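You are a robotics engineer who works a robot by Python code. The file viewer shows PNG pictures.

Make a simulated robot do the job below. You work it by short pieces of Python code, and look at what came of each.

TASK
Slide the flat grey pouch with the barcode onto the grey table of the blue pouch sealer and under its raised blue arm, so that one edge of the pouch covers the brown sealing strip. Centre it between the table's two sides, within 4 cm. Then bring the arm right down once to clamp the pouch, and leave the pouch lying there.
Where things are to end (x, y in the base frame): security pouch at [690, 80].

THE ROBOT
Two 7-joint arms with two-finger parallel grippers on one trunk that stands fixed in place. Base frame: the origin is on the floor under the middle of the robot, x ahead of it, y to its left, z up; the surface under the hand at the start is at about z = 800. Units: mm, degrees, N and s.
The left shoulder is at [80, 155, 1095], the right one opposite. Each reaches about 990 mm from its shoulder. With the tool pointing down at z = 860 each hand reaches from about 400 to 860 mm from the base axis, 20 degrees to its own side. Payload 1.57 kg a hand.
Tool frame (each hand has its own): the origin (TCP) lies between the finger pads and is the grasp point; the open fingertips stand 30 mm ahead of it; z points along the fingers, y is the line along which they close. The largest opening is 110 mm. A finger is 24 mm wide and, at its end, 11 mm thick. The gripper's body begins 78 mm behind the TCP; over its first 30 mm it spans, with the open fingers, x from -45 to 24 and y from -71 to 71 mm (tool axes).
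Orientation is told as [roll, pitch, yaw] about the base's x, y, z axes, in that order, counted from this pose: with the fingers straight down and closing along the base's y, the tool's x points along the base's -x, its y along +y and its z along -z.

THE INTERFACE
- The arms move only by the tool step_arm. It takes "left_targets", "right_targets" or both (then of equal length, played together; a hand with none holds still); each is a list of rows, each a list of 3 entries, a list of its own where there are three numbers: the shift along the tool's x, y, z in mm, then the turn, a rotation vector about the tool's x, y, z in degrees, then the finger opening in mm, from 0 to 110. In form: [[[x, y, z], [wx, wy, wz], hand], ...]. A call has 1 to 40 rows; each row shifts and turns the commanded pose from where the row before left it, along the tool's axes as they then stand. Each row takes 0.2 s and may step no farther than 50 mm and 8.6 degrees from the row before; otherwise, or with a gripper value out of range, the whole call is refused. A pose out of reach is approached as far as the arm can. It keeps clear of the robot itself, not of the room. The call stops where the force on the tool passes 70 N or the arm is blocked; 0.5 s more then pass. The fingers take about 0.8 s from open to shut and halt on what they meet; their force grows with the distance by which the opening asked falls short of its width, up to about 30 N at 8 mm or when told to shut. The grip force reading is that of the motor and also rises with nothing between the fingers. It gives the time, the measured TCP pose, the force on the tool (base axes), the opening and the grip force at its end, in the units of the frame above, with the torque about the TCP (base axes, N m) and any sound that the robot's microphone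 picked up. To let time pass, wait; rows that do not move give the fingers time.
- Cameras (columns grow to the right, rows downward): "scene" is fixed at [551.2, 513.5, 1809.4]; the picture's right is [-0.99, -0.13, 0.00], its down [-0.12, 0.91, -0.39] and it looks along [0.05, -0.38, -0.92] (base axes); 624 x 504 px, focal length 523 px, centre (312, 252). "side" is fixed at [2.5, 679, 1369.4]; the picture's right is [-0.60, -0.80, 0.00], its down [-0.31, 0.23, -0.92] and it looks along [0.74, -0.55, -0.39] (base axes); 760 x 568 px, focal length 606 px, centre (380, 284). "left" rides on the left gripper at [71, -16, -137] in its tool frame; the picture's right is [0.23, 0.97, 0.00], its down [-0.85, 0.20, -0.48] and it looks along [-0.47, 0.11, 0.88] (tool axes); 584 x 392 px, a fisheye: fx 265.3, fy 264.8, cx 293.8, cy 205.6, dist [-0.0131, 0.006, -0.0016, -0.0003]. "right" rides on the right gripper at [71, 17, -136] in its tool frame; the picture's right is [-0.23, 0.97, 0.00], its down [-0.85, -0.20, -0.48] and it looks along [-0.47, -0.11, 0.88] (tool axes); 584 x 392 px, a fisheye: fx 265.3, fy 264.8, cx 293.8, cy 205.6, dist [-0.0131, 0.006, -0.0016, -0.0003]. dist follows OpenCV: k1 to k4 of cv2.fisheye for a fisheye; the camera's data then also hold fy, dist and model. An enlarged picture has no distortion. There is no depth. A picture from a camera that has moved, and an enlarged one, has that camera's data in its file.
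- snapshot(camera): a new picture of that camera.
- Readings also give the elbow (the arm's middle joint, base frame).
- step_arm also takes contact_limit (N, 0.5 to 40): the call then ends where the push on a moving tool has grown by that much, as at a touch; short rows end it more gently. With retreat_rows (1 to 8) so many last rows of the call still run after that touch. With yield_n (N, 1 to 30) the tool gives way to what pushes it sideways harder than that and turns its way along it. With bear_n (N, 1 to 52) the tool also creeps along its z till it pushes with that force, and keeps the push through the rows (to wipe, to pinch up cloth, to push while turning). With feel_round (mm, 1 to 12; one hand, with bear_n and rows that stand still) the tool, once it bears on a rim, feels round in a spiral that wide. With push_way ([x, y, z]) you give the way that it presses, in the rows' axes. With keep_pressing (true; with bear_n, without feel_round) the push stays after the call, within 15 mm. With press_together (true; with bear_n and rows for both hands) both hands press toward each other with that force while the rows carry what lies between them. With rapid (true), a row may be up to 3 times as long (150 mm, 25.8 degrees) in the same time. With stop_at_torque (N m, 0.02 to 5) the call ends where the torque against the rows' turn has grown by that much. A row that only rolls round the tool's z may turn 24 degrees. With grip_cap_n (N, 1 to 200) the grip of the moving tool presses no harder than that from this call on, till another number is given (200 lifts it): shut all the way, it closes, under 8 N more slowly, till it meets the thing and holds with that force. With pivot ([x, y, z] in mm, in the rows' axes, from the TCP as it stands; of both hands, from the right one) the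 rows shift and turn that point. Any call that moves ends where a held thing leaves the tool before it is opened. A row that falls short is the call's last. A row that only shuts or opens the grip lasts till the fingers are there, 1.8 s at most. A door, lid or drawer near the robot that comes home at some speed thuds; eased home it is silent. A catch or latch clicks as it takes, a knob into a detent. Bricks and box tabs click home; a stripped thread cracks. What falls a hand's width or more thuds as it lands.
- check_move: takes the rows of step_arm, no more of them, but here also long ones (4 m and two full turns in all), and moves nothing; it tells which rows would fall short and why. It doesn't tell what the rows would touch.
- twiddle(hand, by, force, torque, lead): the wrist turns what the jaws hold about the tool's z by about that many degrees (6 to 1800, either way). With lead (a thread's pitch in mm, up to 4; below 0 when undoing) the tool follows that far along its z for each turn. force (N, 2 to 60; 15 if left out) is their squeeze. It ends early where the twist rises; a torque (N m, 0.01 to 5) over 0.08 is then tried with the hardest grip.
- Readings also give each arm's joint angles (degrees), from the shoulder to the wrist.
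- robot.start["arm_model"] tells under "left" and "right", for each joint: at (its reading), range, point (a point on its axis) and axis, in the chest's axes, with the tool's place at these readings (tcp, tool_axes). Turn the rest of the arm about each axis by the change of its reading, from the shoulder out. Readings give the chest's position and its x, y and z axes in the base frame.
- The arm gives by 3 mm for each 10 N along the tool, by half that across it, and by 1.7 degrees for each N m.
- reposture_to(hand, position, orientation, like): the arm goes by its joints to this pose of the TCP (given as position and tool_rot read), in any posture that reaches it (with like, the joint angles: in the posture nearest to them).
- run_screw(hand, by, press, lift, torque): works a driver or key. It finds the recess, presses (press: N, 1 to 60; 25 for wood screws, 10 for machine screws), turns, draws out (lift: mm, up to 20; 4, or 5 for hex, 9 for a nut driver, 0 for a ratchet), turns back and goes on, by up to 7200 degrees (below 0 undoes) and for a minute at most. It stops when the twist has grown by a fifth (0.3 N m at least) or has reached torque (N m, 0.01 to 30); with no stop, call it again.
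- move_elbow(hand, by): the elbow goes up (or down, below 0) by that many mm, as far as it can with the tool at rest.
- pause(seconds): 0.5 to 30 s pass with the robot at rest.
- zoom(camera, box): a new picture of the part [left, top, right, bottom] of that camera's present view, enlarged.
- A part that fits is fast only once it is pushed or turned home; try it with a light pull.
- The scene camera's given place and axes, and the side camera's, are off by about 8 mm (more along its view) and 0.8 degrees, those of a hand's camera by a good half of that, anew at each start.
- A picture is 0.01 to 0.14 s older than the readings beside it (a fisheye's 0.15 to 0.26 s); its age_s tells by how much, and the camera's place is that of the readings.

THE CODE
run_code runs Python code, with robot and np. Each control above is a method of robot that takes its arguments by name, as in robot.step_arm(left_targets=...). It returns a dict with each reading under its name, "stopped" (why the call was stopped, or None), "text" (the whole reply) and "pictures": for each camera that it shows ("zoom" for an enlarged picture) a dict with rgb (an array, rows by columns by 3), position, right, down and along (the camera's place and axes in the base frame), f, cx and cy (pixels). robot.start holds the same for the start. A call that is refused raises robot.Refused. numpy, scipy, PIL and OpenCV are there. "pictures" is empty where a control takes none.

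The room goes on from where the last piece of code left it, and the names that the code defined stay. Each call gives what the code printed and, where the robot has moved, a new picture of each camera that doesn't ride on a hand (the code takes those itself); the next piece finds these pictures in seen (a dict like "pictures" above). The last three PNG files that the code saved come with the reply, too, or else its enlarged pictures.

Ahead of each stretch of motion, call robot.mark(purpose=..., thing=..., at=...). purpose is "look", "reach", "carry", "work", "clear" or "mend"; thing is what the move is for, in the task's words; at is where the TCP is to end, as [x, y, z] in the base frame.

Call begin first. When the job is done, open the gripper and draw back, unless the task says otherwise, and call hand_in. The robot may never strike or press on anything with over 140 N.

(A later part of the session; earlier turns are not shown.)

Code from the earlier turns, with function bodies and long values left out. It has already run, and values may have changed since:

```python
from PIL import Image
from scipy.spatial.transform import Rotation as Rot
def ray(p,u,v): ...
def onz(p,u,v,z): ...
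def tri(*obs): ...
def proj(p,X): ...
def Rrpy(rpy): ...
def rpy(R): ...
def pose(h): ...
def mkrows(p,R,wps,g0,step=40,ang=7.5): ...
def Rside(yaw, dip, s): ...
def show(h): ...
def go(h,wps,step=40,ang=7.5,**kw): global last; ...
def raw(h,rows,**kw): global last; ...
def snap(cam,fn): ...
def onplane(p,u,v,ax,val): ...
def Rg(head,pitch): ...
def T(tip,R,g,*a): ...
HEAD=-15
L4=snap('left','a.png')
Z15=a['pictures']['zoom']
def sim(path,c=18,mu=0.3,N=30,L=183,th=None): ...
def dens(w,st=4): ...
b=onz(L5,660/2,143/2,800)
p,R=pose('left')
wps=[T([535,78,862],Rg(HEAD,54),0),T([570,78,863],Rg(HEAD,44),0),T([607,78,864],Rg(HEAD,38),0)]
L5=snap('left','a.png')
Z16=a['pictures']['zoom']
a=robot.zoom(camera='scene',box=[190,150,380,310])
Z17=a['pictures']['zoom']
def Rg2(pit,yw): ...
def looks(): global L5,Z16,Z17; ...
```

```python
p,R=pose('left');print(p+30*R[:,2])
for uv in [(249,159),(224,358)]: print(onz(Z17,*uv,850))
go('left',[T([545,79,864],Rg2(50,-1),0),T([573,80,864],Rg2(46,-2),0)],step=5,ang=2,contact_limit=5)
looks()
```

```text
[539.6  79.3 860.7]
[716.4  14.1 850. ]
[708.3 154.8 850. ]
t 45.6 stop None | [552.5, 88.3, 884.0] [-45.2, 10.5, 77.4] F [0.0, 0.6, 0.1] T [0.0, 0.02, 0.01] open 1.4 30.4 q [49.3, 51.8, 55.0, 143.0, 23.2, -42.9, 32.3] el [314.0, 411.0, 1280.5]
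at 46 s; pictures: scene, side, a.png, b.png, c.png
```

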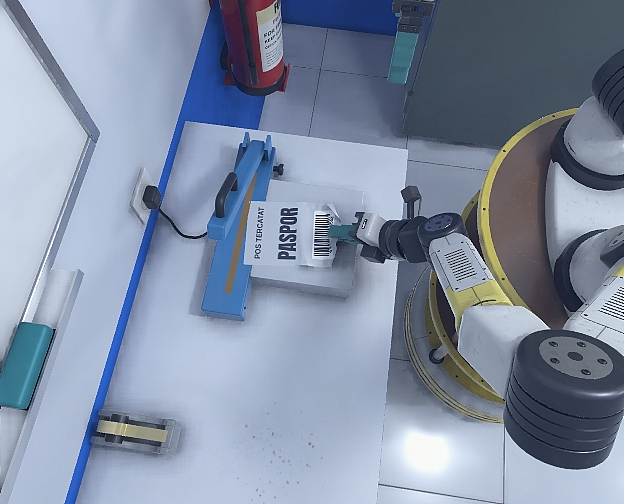

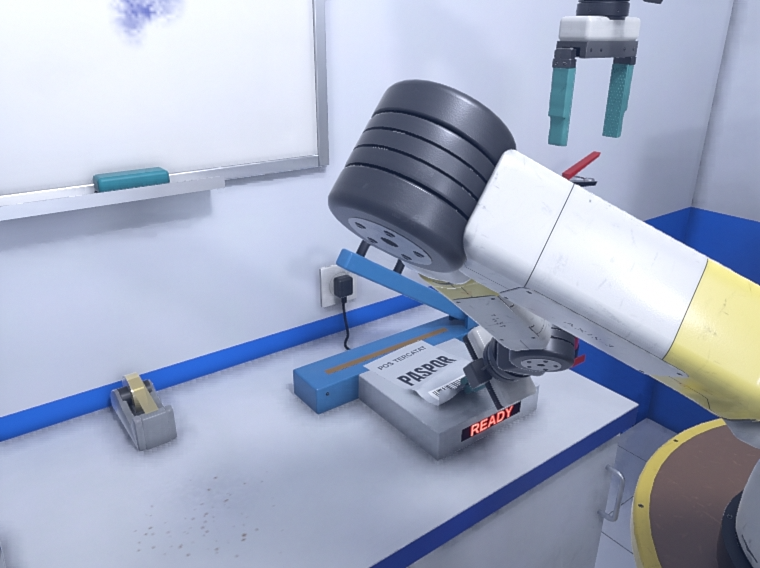

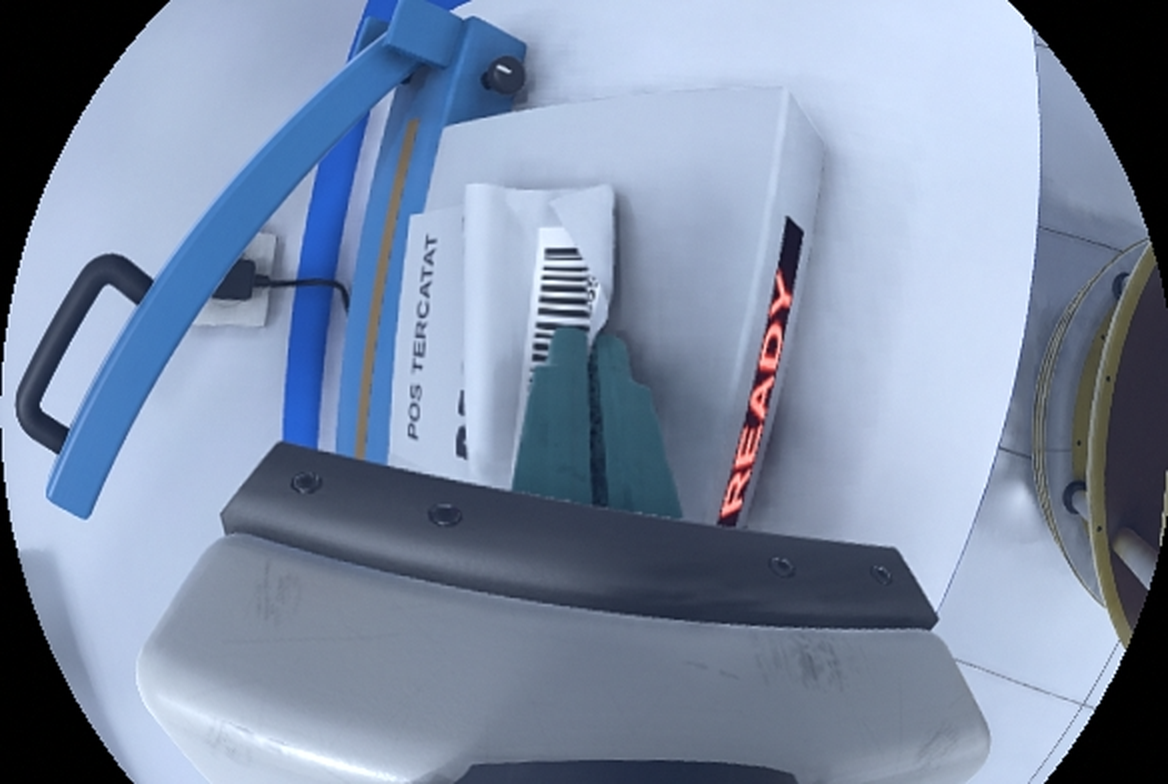

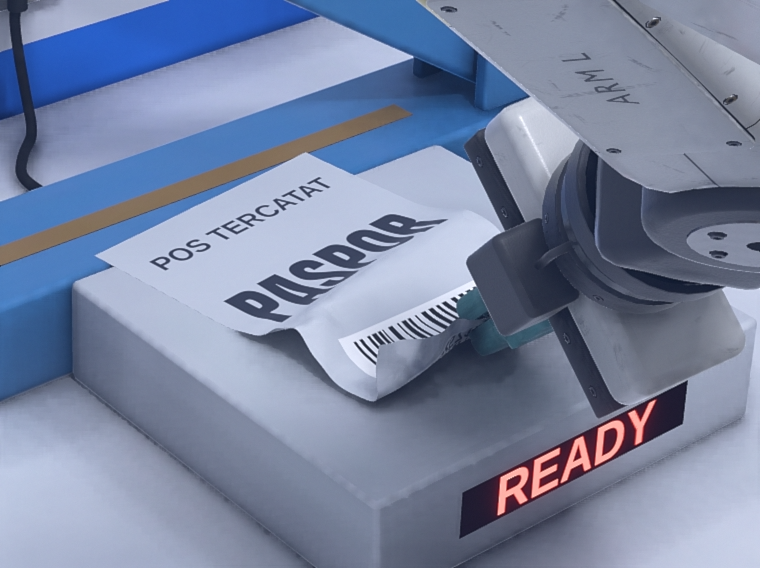

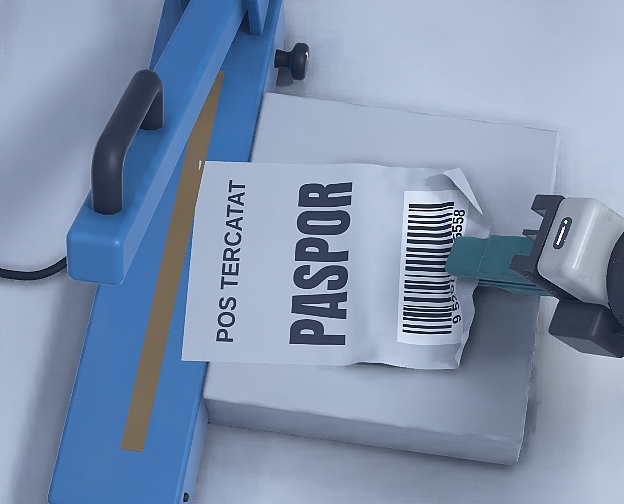

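```python
a=robot.zoom(camera='scene',box=[225,185,325,270]);Z18=a['pictures']['zoom']
b=robot.zoom(camera='side',box=[350,315,460,395])
c=robot.zoom(camera='left',box=[170,70,260,160])
for uv in [(200,160),(182,359),(222,72),(143,451),(120,449)]: print(onz(Z17,*uv,850))
```

```text
[748.2  19.1 850. ]
[734.2 159.  850. ]
[745.4 -48.8 850. ]
[746.8 221.5 850. ]
[761.  222.1 850. ]
at 46 s; pictures: 127_zoom.png, 128_zoom.png, 129_zoom.png
```

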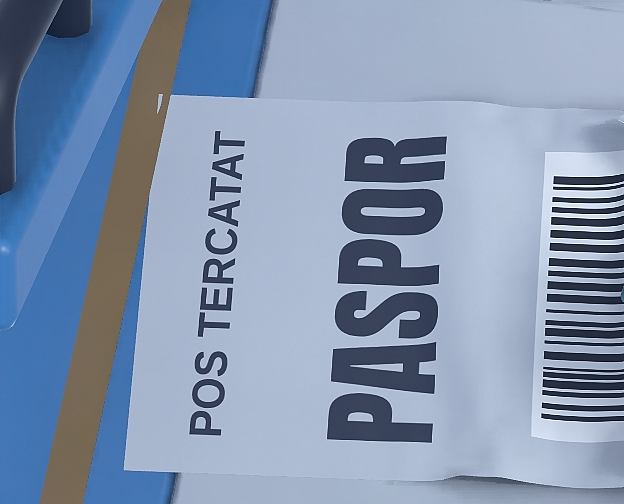

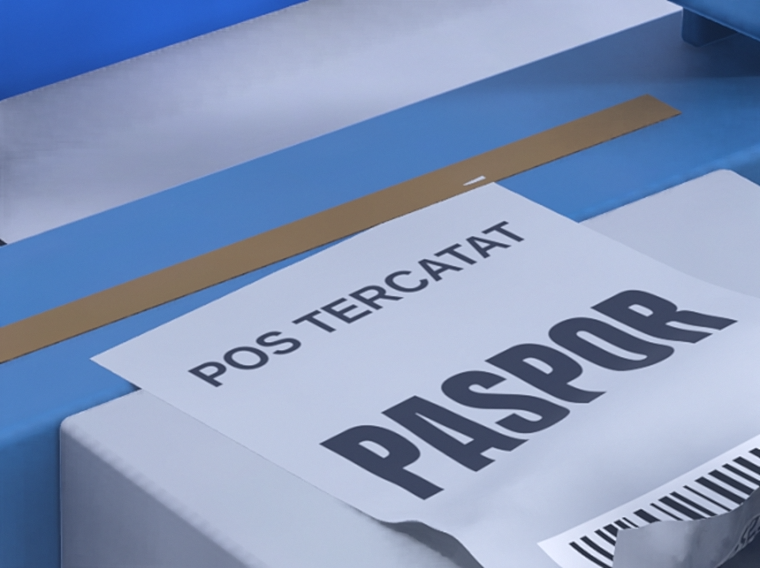

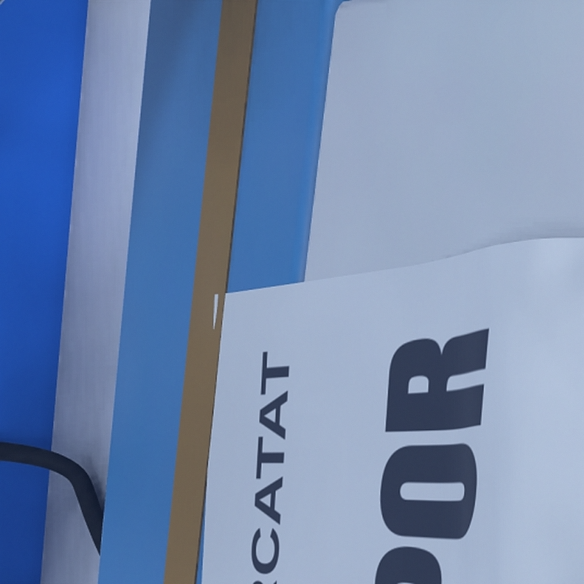

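```python
p,R=pose('left')
robot.mark(purpose='clear',thing='flat grey pouch with the barcode',at=(p-11*R[:,1]-32*R[:,2]).round().tolist())
raw('left',[[[0,-3,0],[0,0,0],12],[[0,-5,0],[0,0,0],20],[[0,-3,0],[0,0,0],22],[[0,0,0],[0,0,0],22]]+[[[0,0,-3],[0,0,0],22]]+[[[0,1,-8],[0,0,0],22]]*4)
looks()
```

```text
t 48.6 stop None | [535.4, 97.6, 913.3] [-45.1, 10.6, 77.4] F [-1.1, 0.0, 0.5] T [0.02, -0.02, 0.02] open 21.3 0.2 q [53.3, 45.4, 58.7, 146.3, 25.1, -39.3, 34.0] el [283.6, 408.3, 1316.3]
at 49 s; pictures: scene, side, a.png, b.png, c.png
```

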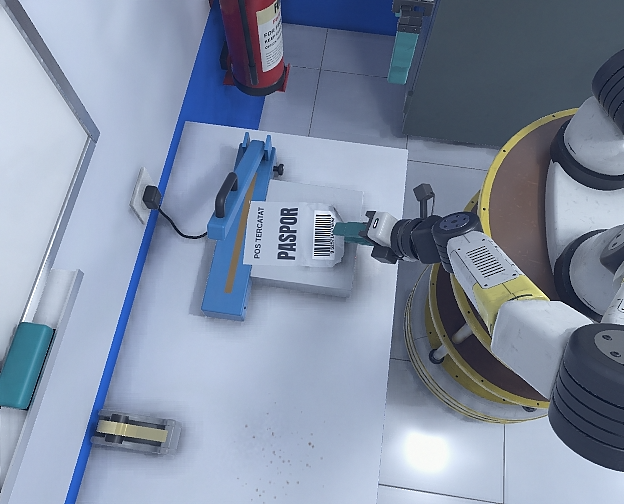

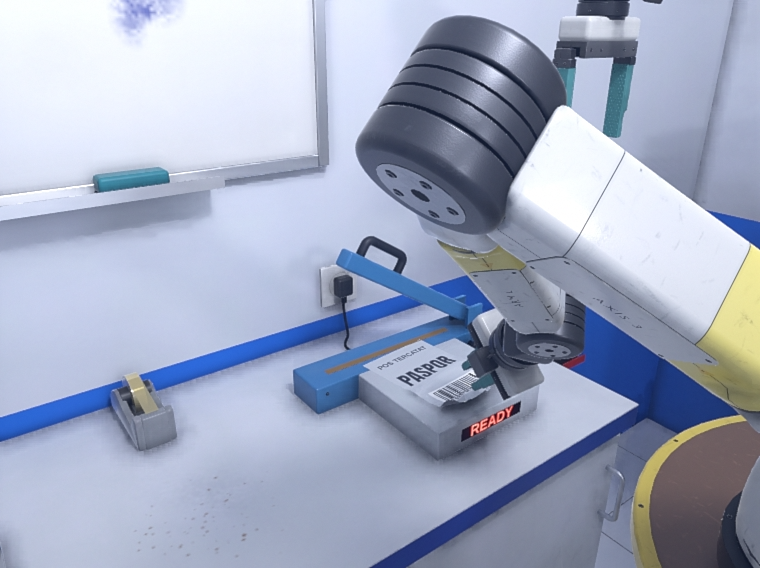

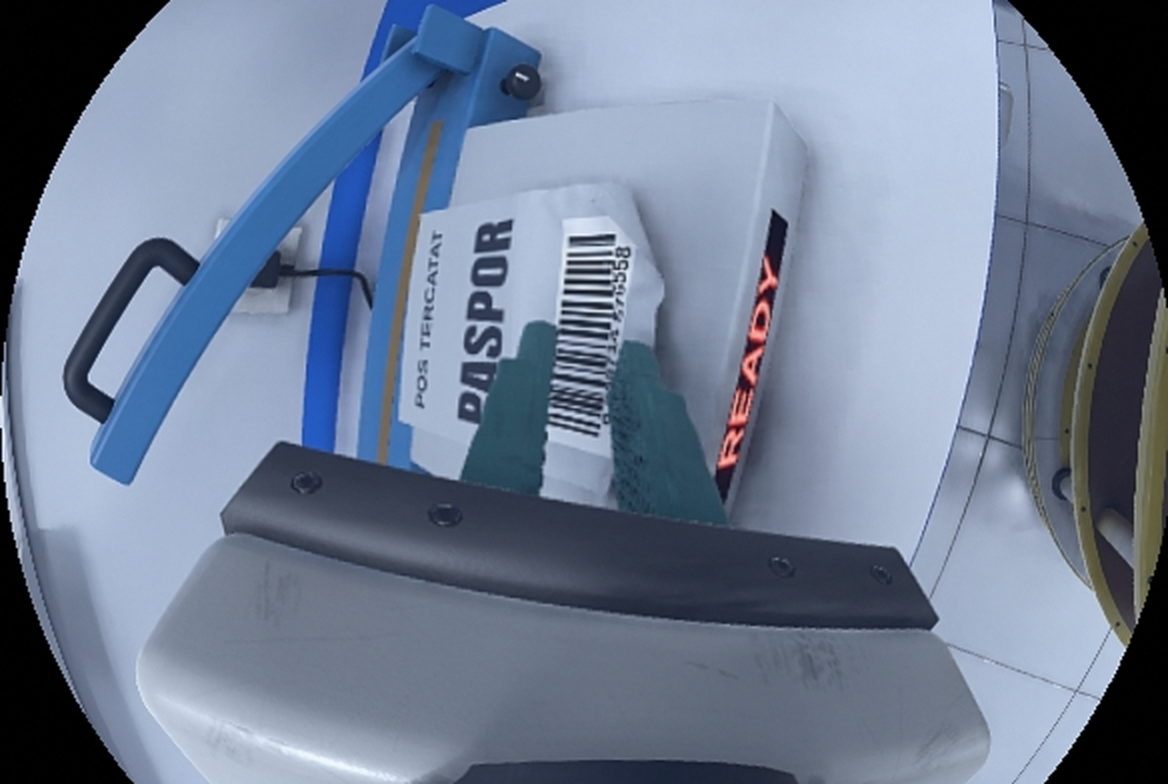

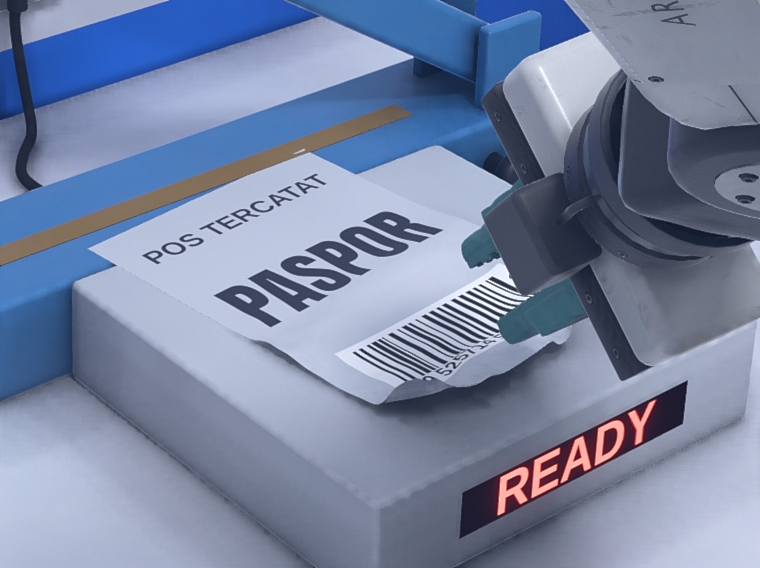

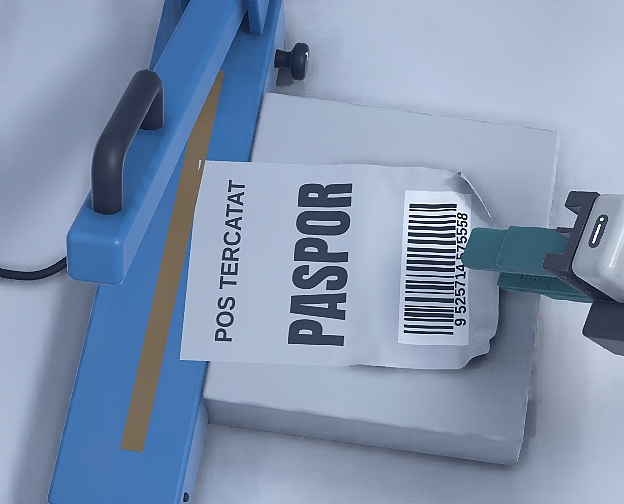

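```python
def Rp(yaw,lean=15): return Rrpy([0,-lean,yaw])
print(Rp(5)[:,2])
p,R=pose('left')
Rm=R@Rot.from_rotvec(0.5*Rot.from_matrix(R.T@Rp(5)).as_rotvec()).as_matrix()
wps=[T([610,88,910],Rm,45),T([657,87,878],Rp(5),60),T([657,87,866],Rp(5),60)]
rows=mkrows(p,R,wps,22,20,7)
print(robot.check_move(left_targets=rows)['text'])
robot.mark(purpose='reach',thing='flat grey pouch with the barcode',at=T([657,87,854],Rp(5),60)[0].round().tolist())
go('left',wps,step=20,ang=7)
go('left',[T([657,87,848],Rp(5),60)],step=1.5,contact_limit=3)
looks()
```

```text
[ 0.3  0.  -1. ]
every row is in reach
t 52.0 stop None | [648.9, 87.1, 894.6] [-0.2, -15.2, 4.9] F [-0.2, 0.0, -0.1] T [0.0, -0.02, 0.01] open 59.7 0.0 q [-30.2, 41.8, -29.0, 105.9, 16.4, 23.1, -0.8] el [337.3, 69.3, 1383.7]
t 54.6 stop stopped in row 11 (left hand): the force on the tool changed by as much as was asked; the commanded pose now lies on the row's line, as far along as the tool got | [648.8, 85.0, 884.3] [0.0, -15.1, 4.9] F [-0.2, -0.4, -1.4] T [0.0, 0.0, -0.02] open 59.7 0.1 q [-29.6, 43.0, -28.1, 106.3, 16.9, 21.5, -0.9] el [345.3, 70.6, 1379.0]
at 55 s; pictures: scene, side, a.png, b.png, c.png
```

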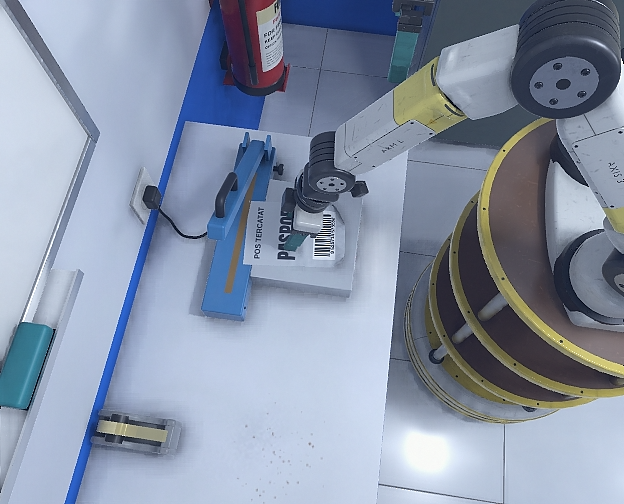

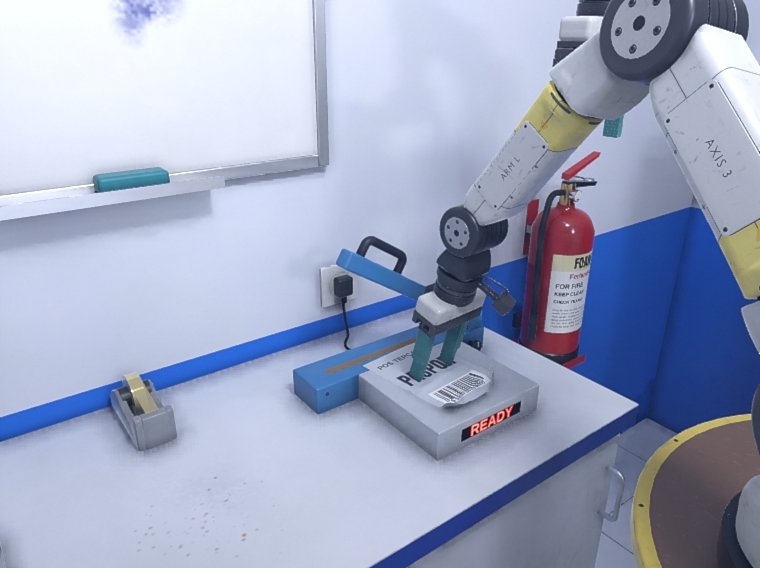

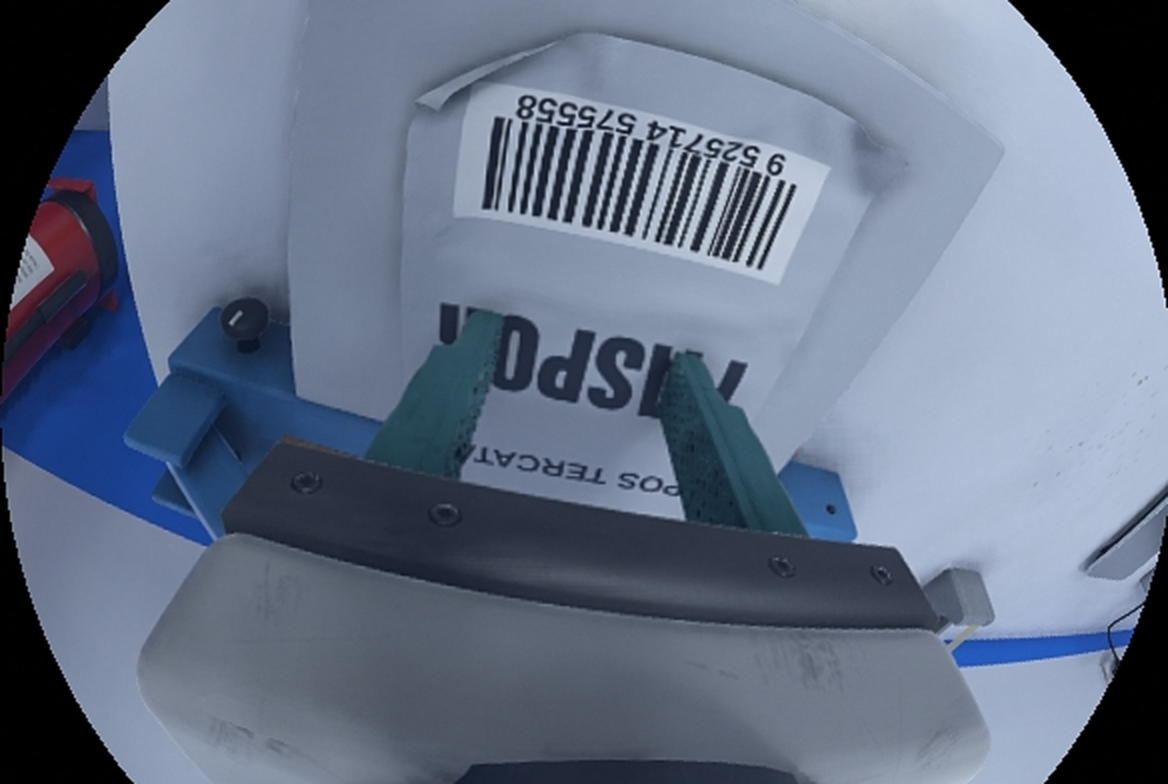

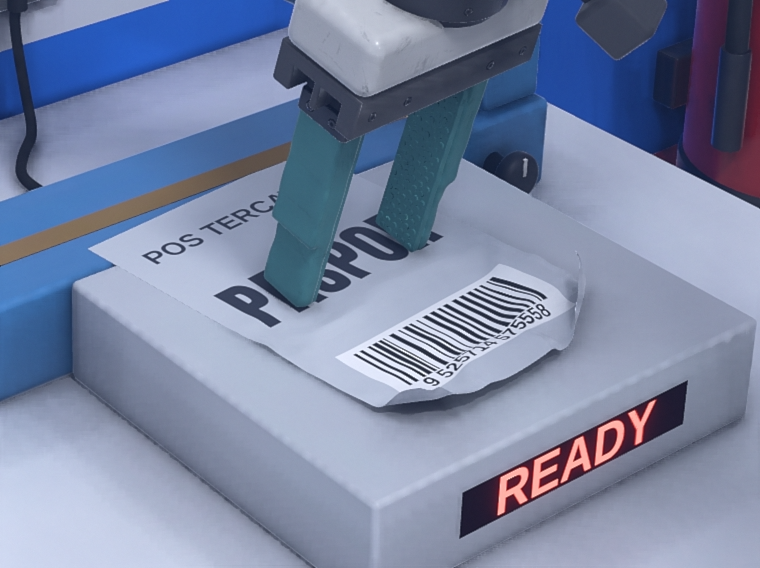

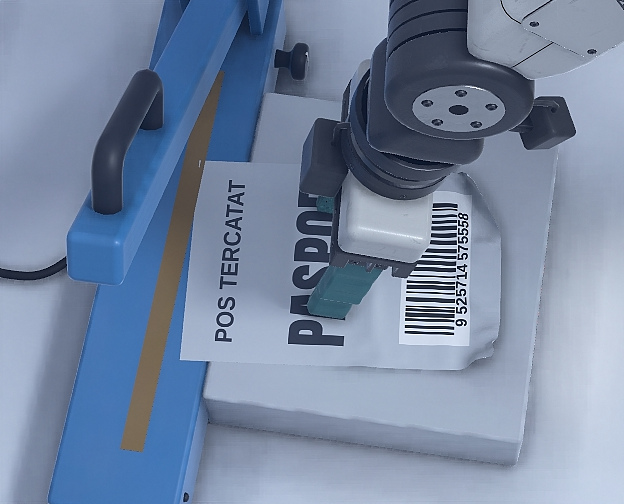

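```python
p,R=pose('left');tip=p+30*R[:,2];print(tip)
for uv in [(290,250),(402,280),(830,262),(905,300)]: print(onz(L5,uv[0]/2,uv[1]/2,851))
wps=[T(tip+[26,-5,0],Rp(0),60),T(tip+[43,-7,0],Rp(-0.3),60)]
print(robot.check_move(left_targets=mkrows(p,R,wps,60,4,2))['text'])
robot.mark(purpose='work',thing='flat grey pouch with the barcode',at=wps[-1][0].round().tolist())
rows=[[[0,0,0],[0,0,0],60]]+mkrows(p,R,wps[:1],60,4,2)
raw('left',rows,bear_n=5)
looks()
```

```text
[656.6  85.7 855.3]
[641.5 -26.2 851. ]
[642.6  17.3 851. ]
[588.8 144.7 851. ]
[588.9 178.7 851. ]
every row is in reach
t 56.6 stop None | [673.9, 81.2, 884.0] [0.0, -14.6, 0.2] F [-1.1, 0.1, 4.1] T [0.0, 0.07, -0.01] open 59.7 0.0 q [-26.5, 45.1, -25.7, 100.1, 15.5, 25.1, -4.4] el [359.8, 75.9, 1363.9]
at 57 s; pictures: scene, side, a.png, b.png, c.png
```

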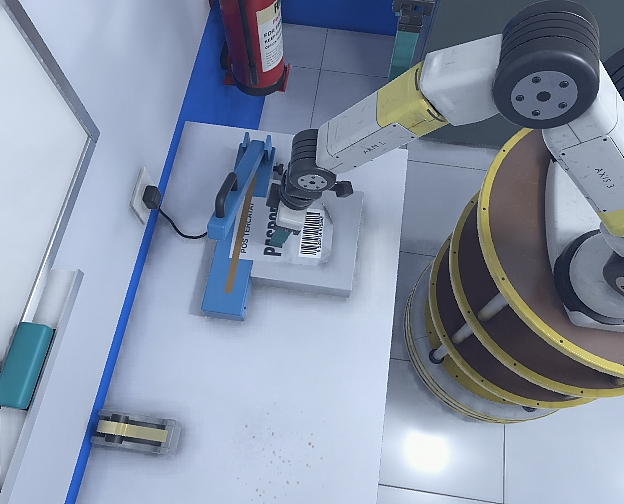

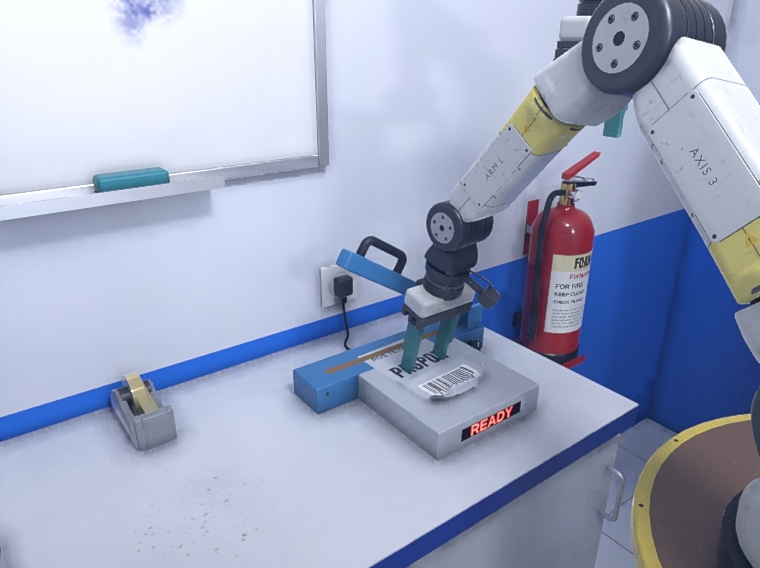

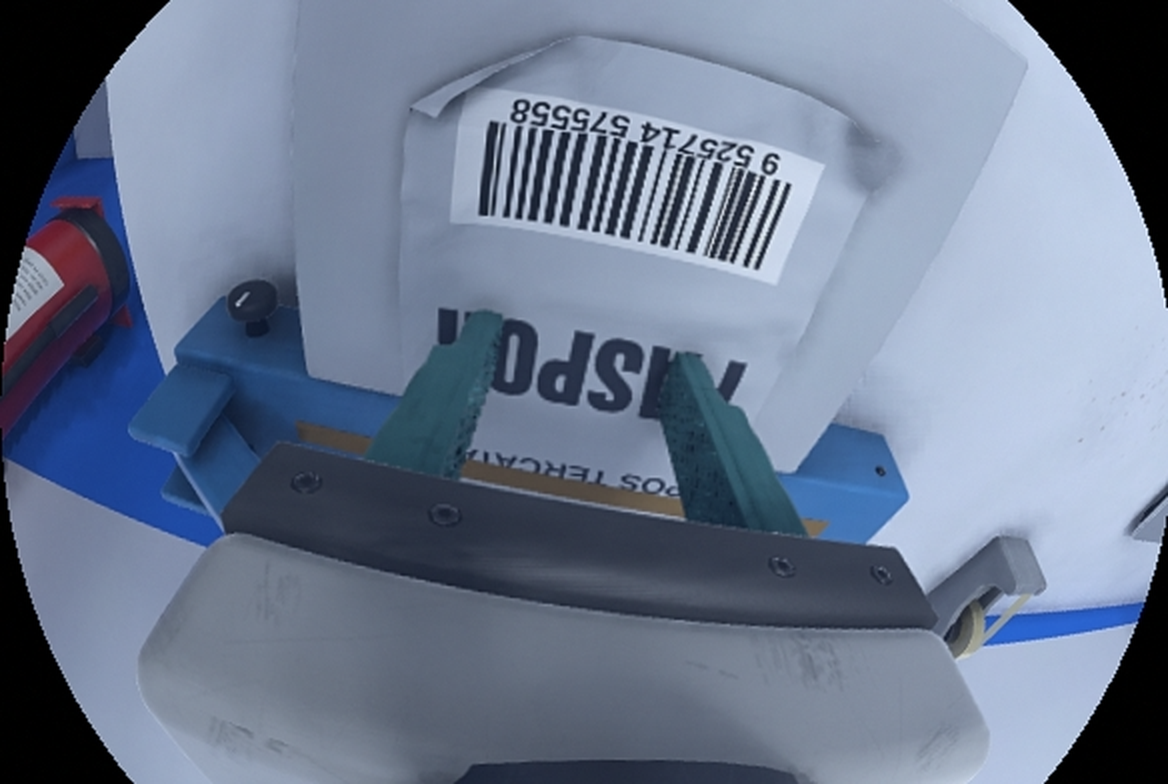

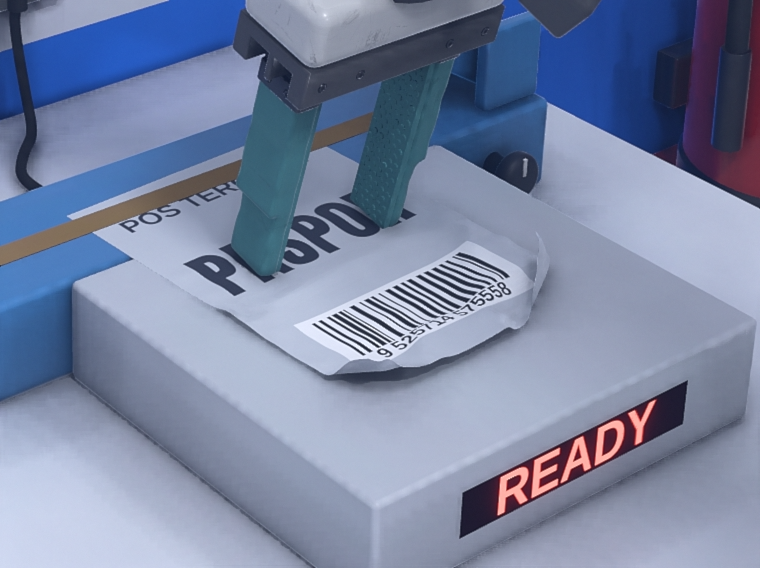

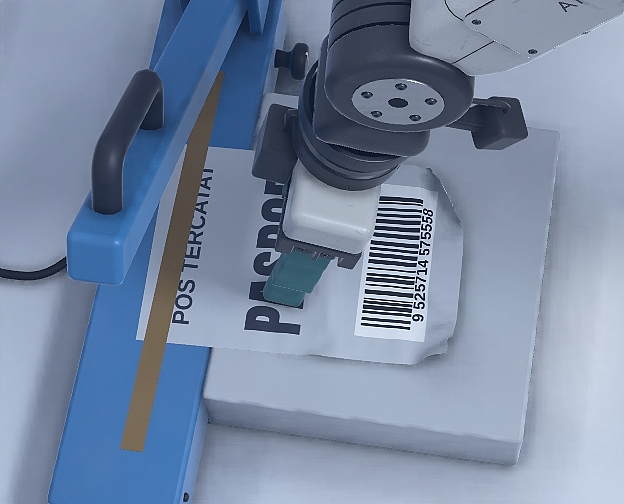

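```python
for uv in [(136,339),(209,147),(253,150),(211,348),(204,397),(264,93),(55,470)]: print(onz(Z17,*uv,851))
p,R=pose('left')
rows=[[[0,0,0],[0,0,0],60]]+mkrows(p,R,[(p+[18,-1.5,0],R,60)],60,4,2)
raw('left',rows,bear_n=5)
looks()
```

```text
[765.1 149.9 851. ]
[743.8   9.3 851. ]
[714.7   7.7 851. ]
[717.4 149.7 851. ]
[716.  182.4 851. ]
[714.6 -35.9 851. ]
[797.2 240.8 851. ]
t 58.2 stop None | [692.3, 79.8, 883.2] [0.0, -14.6, 0.1] F [-1.9, 0.4, 3.0] T [0.01, 0.06, 0.0] open 59.7 0.1 q [-25.8, 46.9, -25.5, 96.1, 15.4, 27.3, -4.1] el [365.7, 74.3, 1352.6]
at 58 s; pictures: scene, side, a.png, b.png, c.png
```

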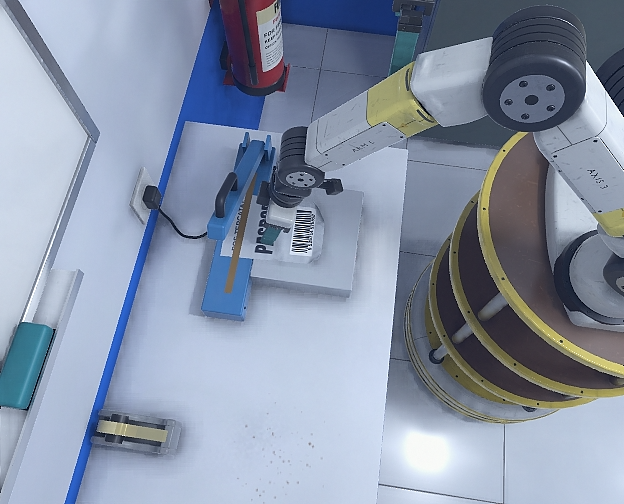

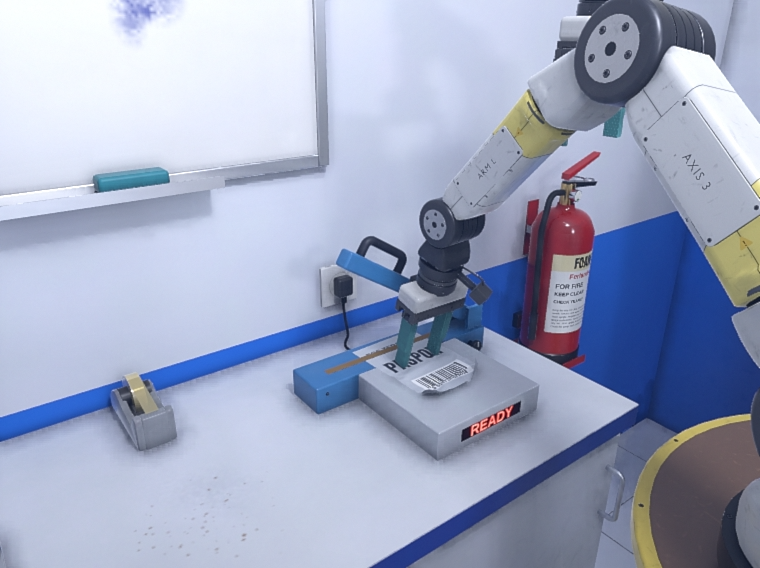

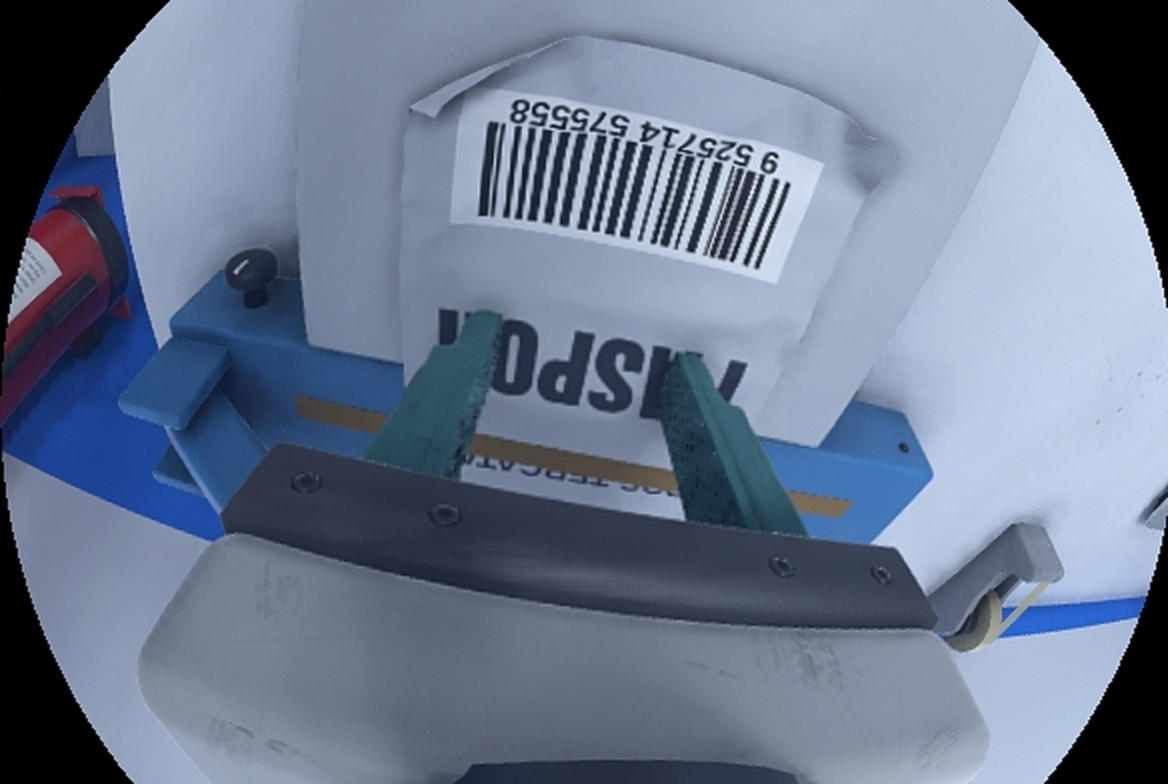

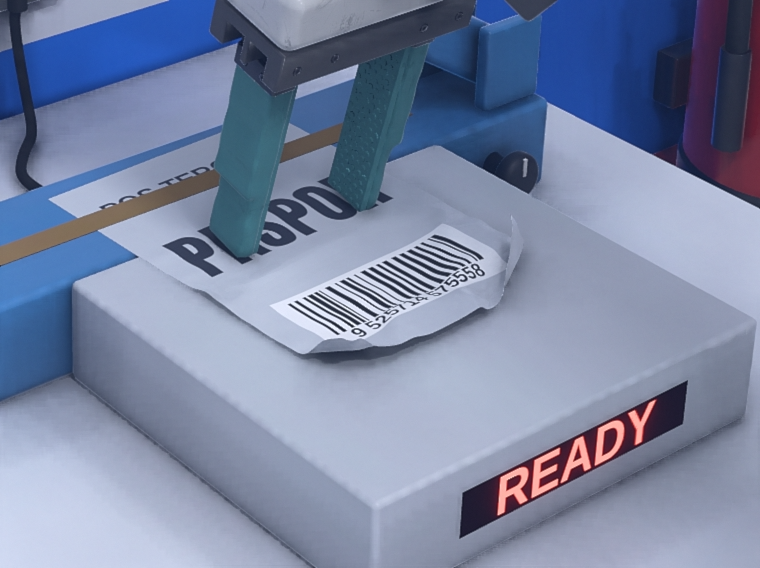

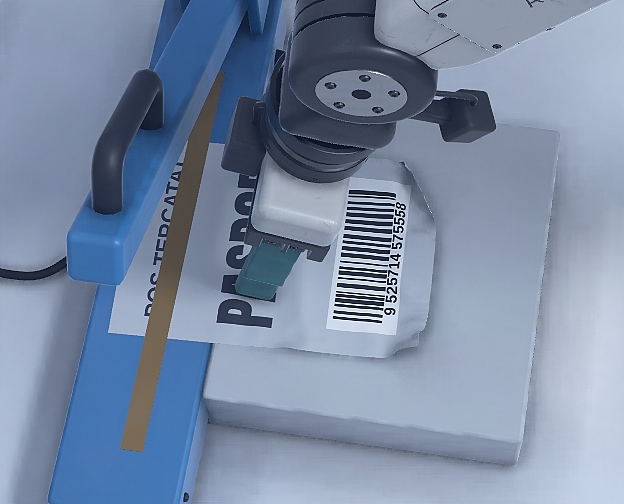

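```python
for uv in [(108,333),(211,142),(213,343)]: print(onz(Z17,*uv,851))
print('right tip',tri((L5,436/2,118/2),(Z16,513,214)))
print('barcode corner ref',tri((L5,450/2,221/2),(Z16,440,223)),tri((L5,778/2,284/2),(Z16,270,305),(Z17,327,327)))
print('left tip',tri((L5,900/2,160/2),(Z16,323,340),(Z17,419,344)))
print('rear edge',tri((L5,580/2,36/2),(Z16,497,308),(Z17,437,228)))
for uv in [(410,106),(570,38),(700,55),(840,115),(875,190)]: print(onz(L5,uv[0]/2,uv[1]/2,857))
a=robot.zoom(camera='side',box=[400,345,490,412])
b=robot.zoom(camera='left',box=[180,0,480,160])
c=robot.zoom(camera='right',box=[300,100,400,200])
```

```text
[783.3 148.3 851. ]
[743.2   5.4 851. ]
[716.8 146.2 851. ]
right tip (array([620.6,  22.8, 866. ]), array([0.7, 0.7]))
barcode corner ref (array([661. ,  25.2, 843.4]), array([0.9, 0.9])) (array([650.7, 130.2, 847.8]), array([2.2, 5.1, 5.9]))
left tip (array([594.9, 142.8, 863.3]), array([ 2.6,  8.9, 10.2]))
rear edge (array([592.5,  51.6, 845.3]), array([3.2, 4.9, 7.4]))
[620.8  12.7 857. ]
[595.9  51.3 857. ]
[591.8  83.2 857. ]
[593.6 123.8 857. ]
[609.7 143.1 857. ]
at 58 s; pictures: 153_zoom.png, 154_zoom.png, 155_zoom.png
```

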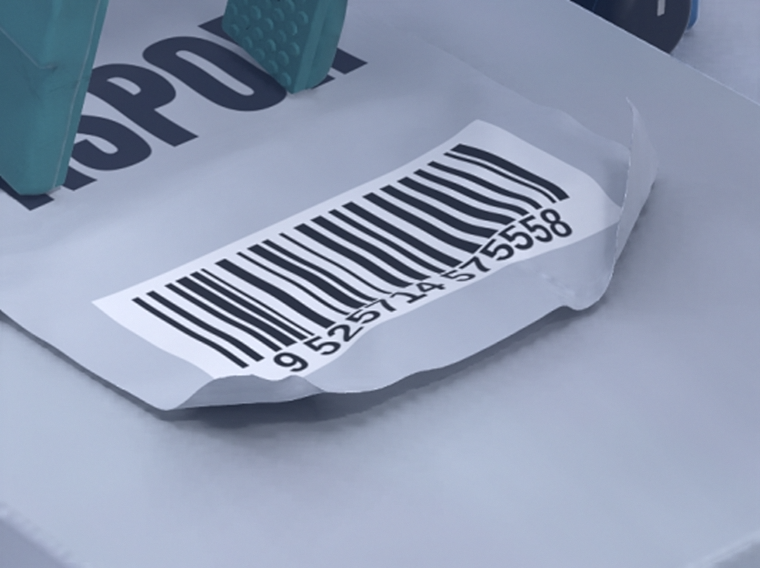

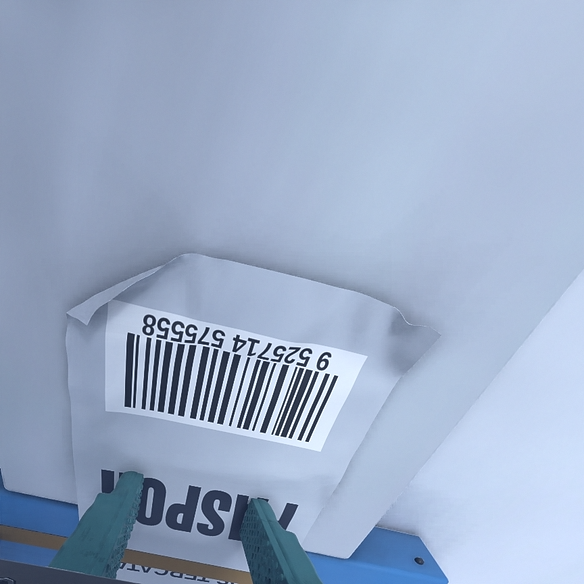

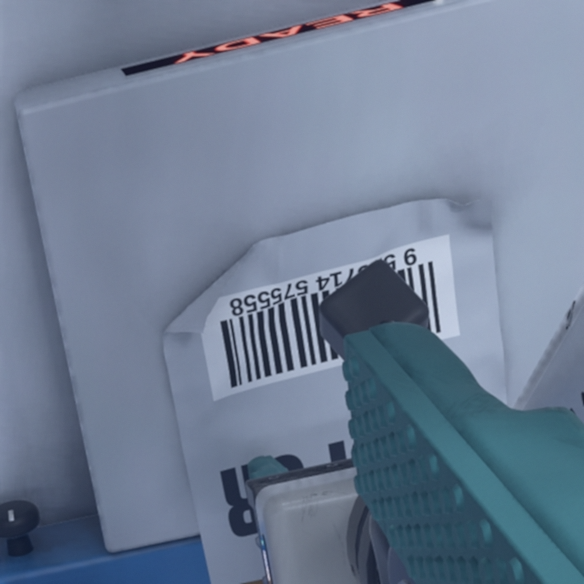

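```python
p,R=pose('left');tip=p+30*R[:,2]
wps=[T(tip+[-1,0,16],R,60,8),T([690,88,1000],Rp(0,10),20),T([708,96,1074],Rp(0,4),0),T([740,99,1082],Rp(0,1),0),T([754,100,1072],Rp(0,0),0,10)]
HY,HZ=-89,868
def arc(th,a=268,b=54):
    t=np.radians(th);return np.array([754,HY+a*np.cos(t)-b*np.sin(t)-9,HZ+a*np.sin(t)+b*np.cos(t)])
w2=[T(arc(t),Rp(0,0),0) for t in range(32,-3,-4)]
print(robot.check_move(left_targets=mkrows(p,R,wps+w2,60,30,6))['text'])
robot.mark(purpose='reach',thing='raised blue arm of the pouch sealer',at=wps[-1][0].round().tolist())
go('left',wps,step=28,ang=6)
L5=snap('left','a.png')
a=robot.zoom(camera='side',box=[300,190,540,420]);Z16=a['pictures']['zoom'];Image.fromarray(Z16['rgb']).save('b.png')
a=robot.zoom(camera='left',box=[200,70,400,260]);Z19=a['pictures']['zoom'];Image.fromarray(Z19['rgb']).save('c.png')
```

```text
every row is in reach
t 61.7 stop None | [753.4, 99.7, 1101.3] [0.2, -0.3, 0.1] F [-0.6, 0.5, 0.6] T [-0.01, 0.02, 0.04] open 0.0 22.7 q [-18.0, 51.7, -27.3, 43.7, 11.8, 87.5, -0.1] el [399.5, 104.3, 1321.5]
at 62 s; pictures: scene, side, a.png, b.png, c.png
```

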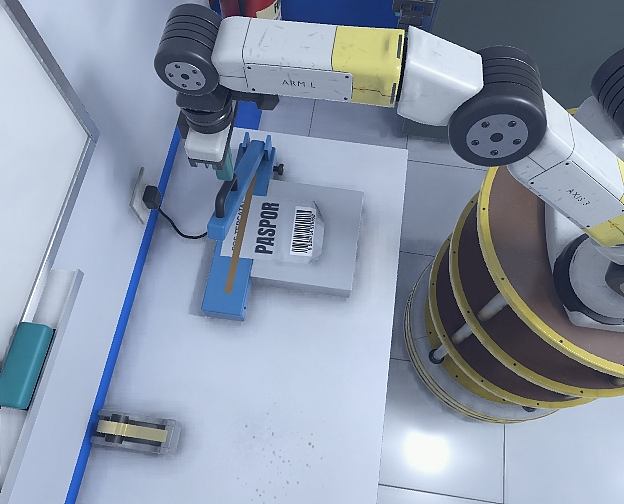

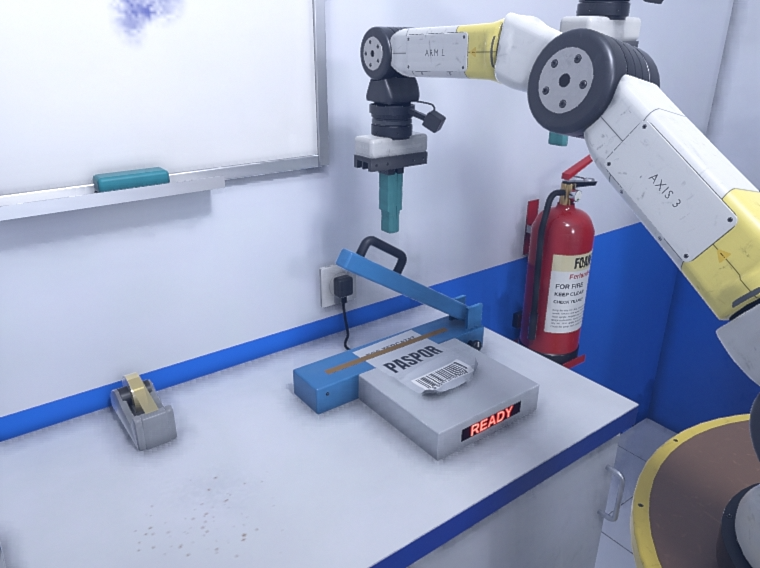

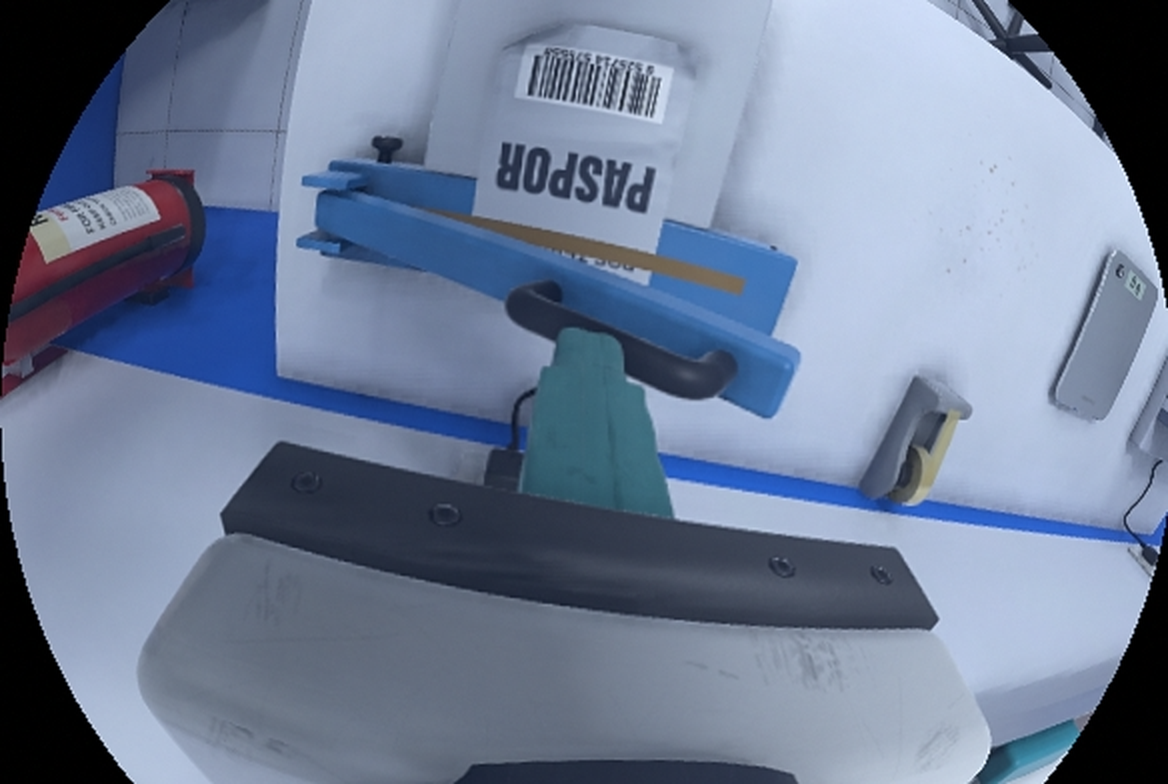

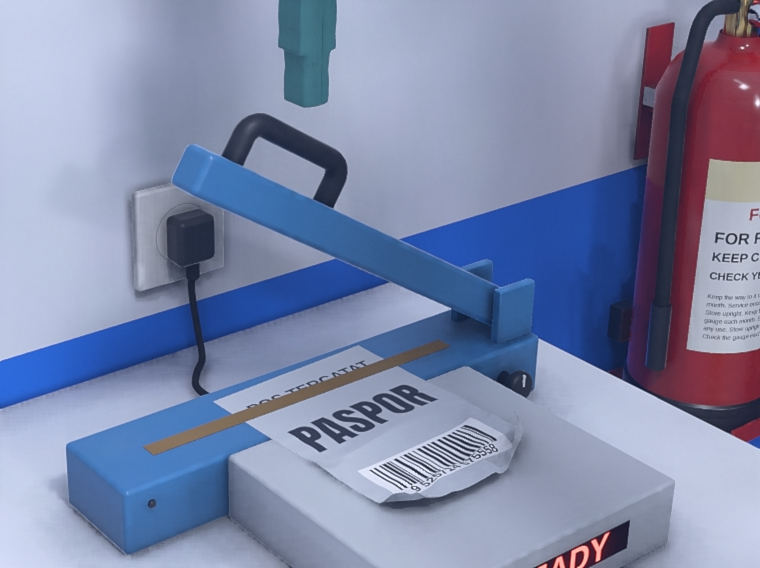

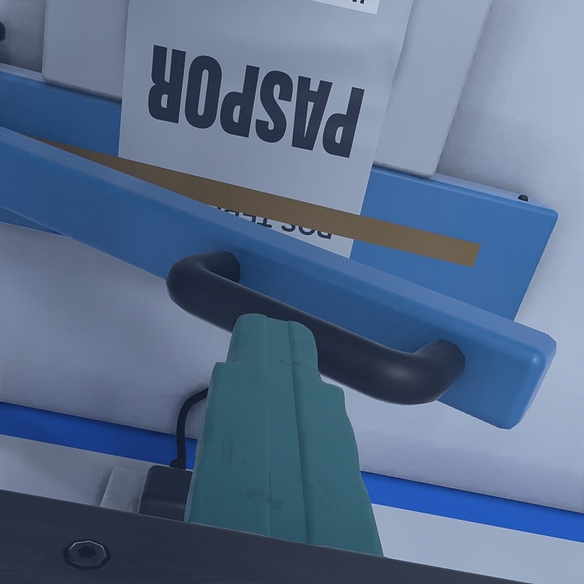

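```python
a=robot.zoom(camera='scene',box=[180,140,290,230]);Z20=a['pictures']['zoom']
print('tip near edge',onz(Z19,276,318,1072),'(true x 741.5, y 99.7)')
print('bar',onz(Z19,200,286,1024),onz(Z19,400,378,1064))
print('side tip',onplane(Z16,306,103,0,753.5),'bar',onplane(Z16,258,126,0,754),onplane(Z16,337,163,0,754))
print('side hinge plate',onplane(Z16,499,290,0,727),onplane(Z16,534,281,0,727),onplane(Z16,500,341,0,727))
print('arm lower edge',onplane(Z16,197,196,0,741),onplane(Z16,490,323,0,741))
for uv in [(424,166),(711,228),(477,177),(664,219),(648,284),(600,26)]: print(onz(L5,uv[0]/2,uv[1]/2,851))
```

```text
tip near edge [ 740.9   96.6 1072. ] (true x 741.5, y 99.7)
bar [ 753.    73.9 1024. ] [ 753.4  136.8 1064. ]
side tip [ 753.5  100.9 1065.1] bar [ 754.   139.8 1056.7] [ 754.    73.4 1016.6]
side hinge plate [727.  -63.6 892.7] [ 727.  -101.1  890. ] [727.  -68.2 848.3]
arm lower edge [ 741.   196.9 1025.2] [741.  -70.4 857.5]
[718.2 -31.8 851. ]
[718.2 184.1 851. ]
[720.3   9.3 851. ]
[721.3 148.3 851. ]
[772.6 150.  851. ]
[592.4  69.6 851. ]
at 62 s; pictures: 162_zoom.png
```

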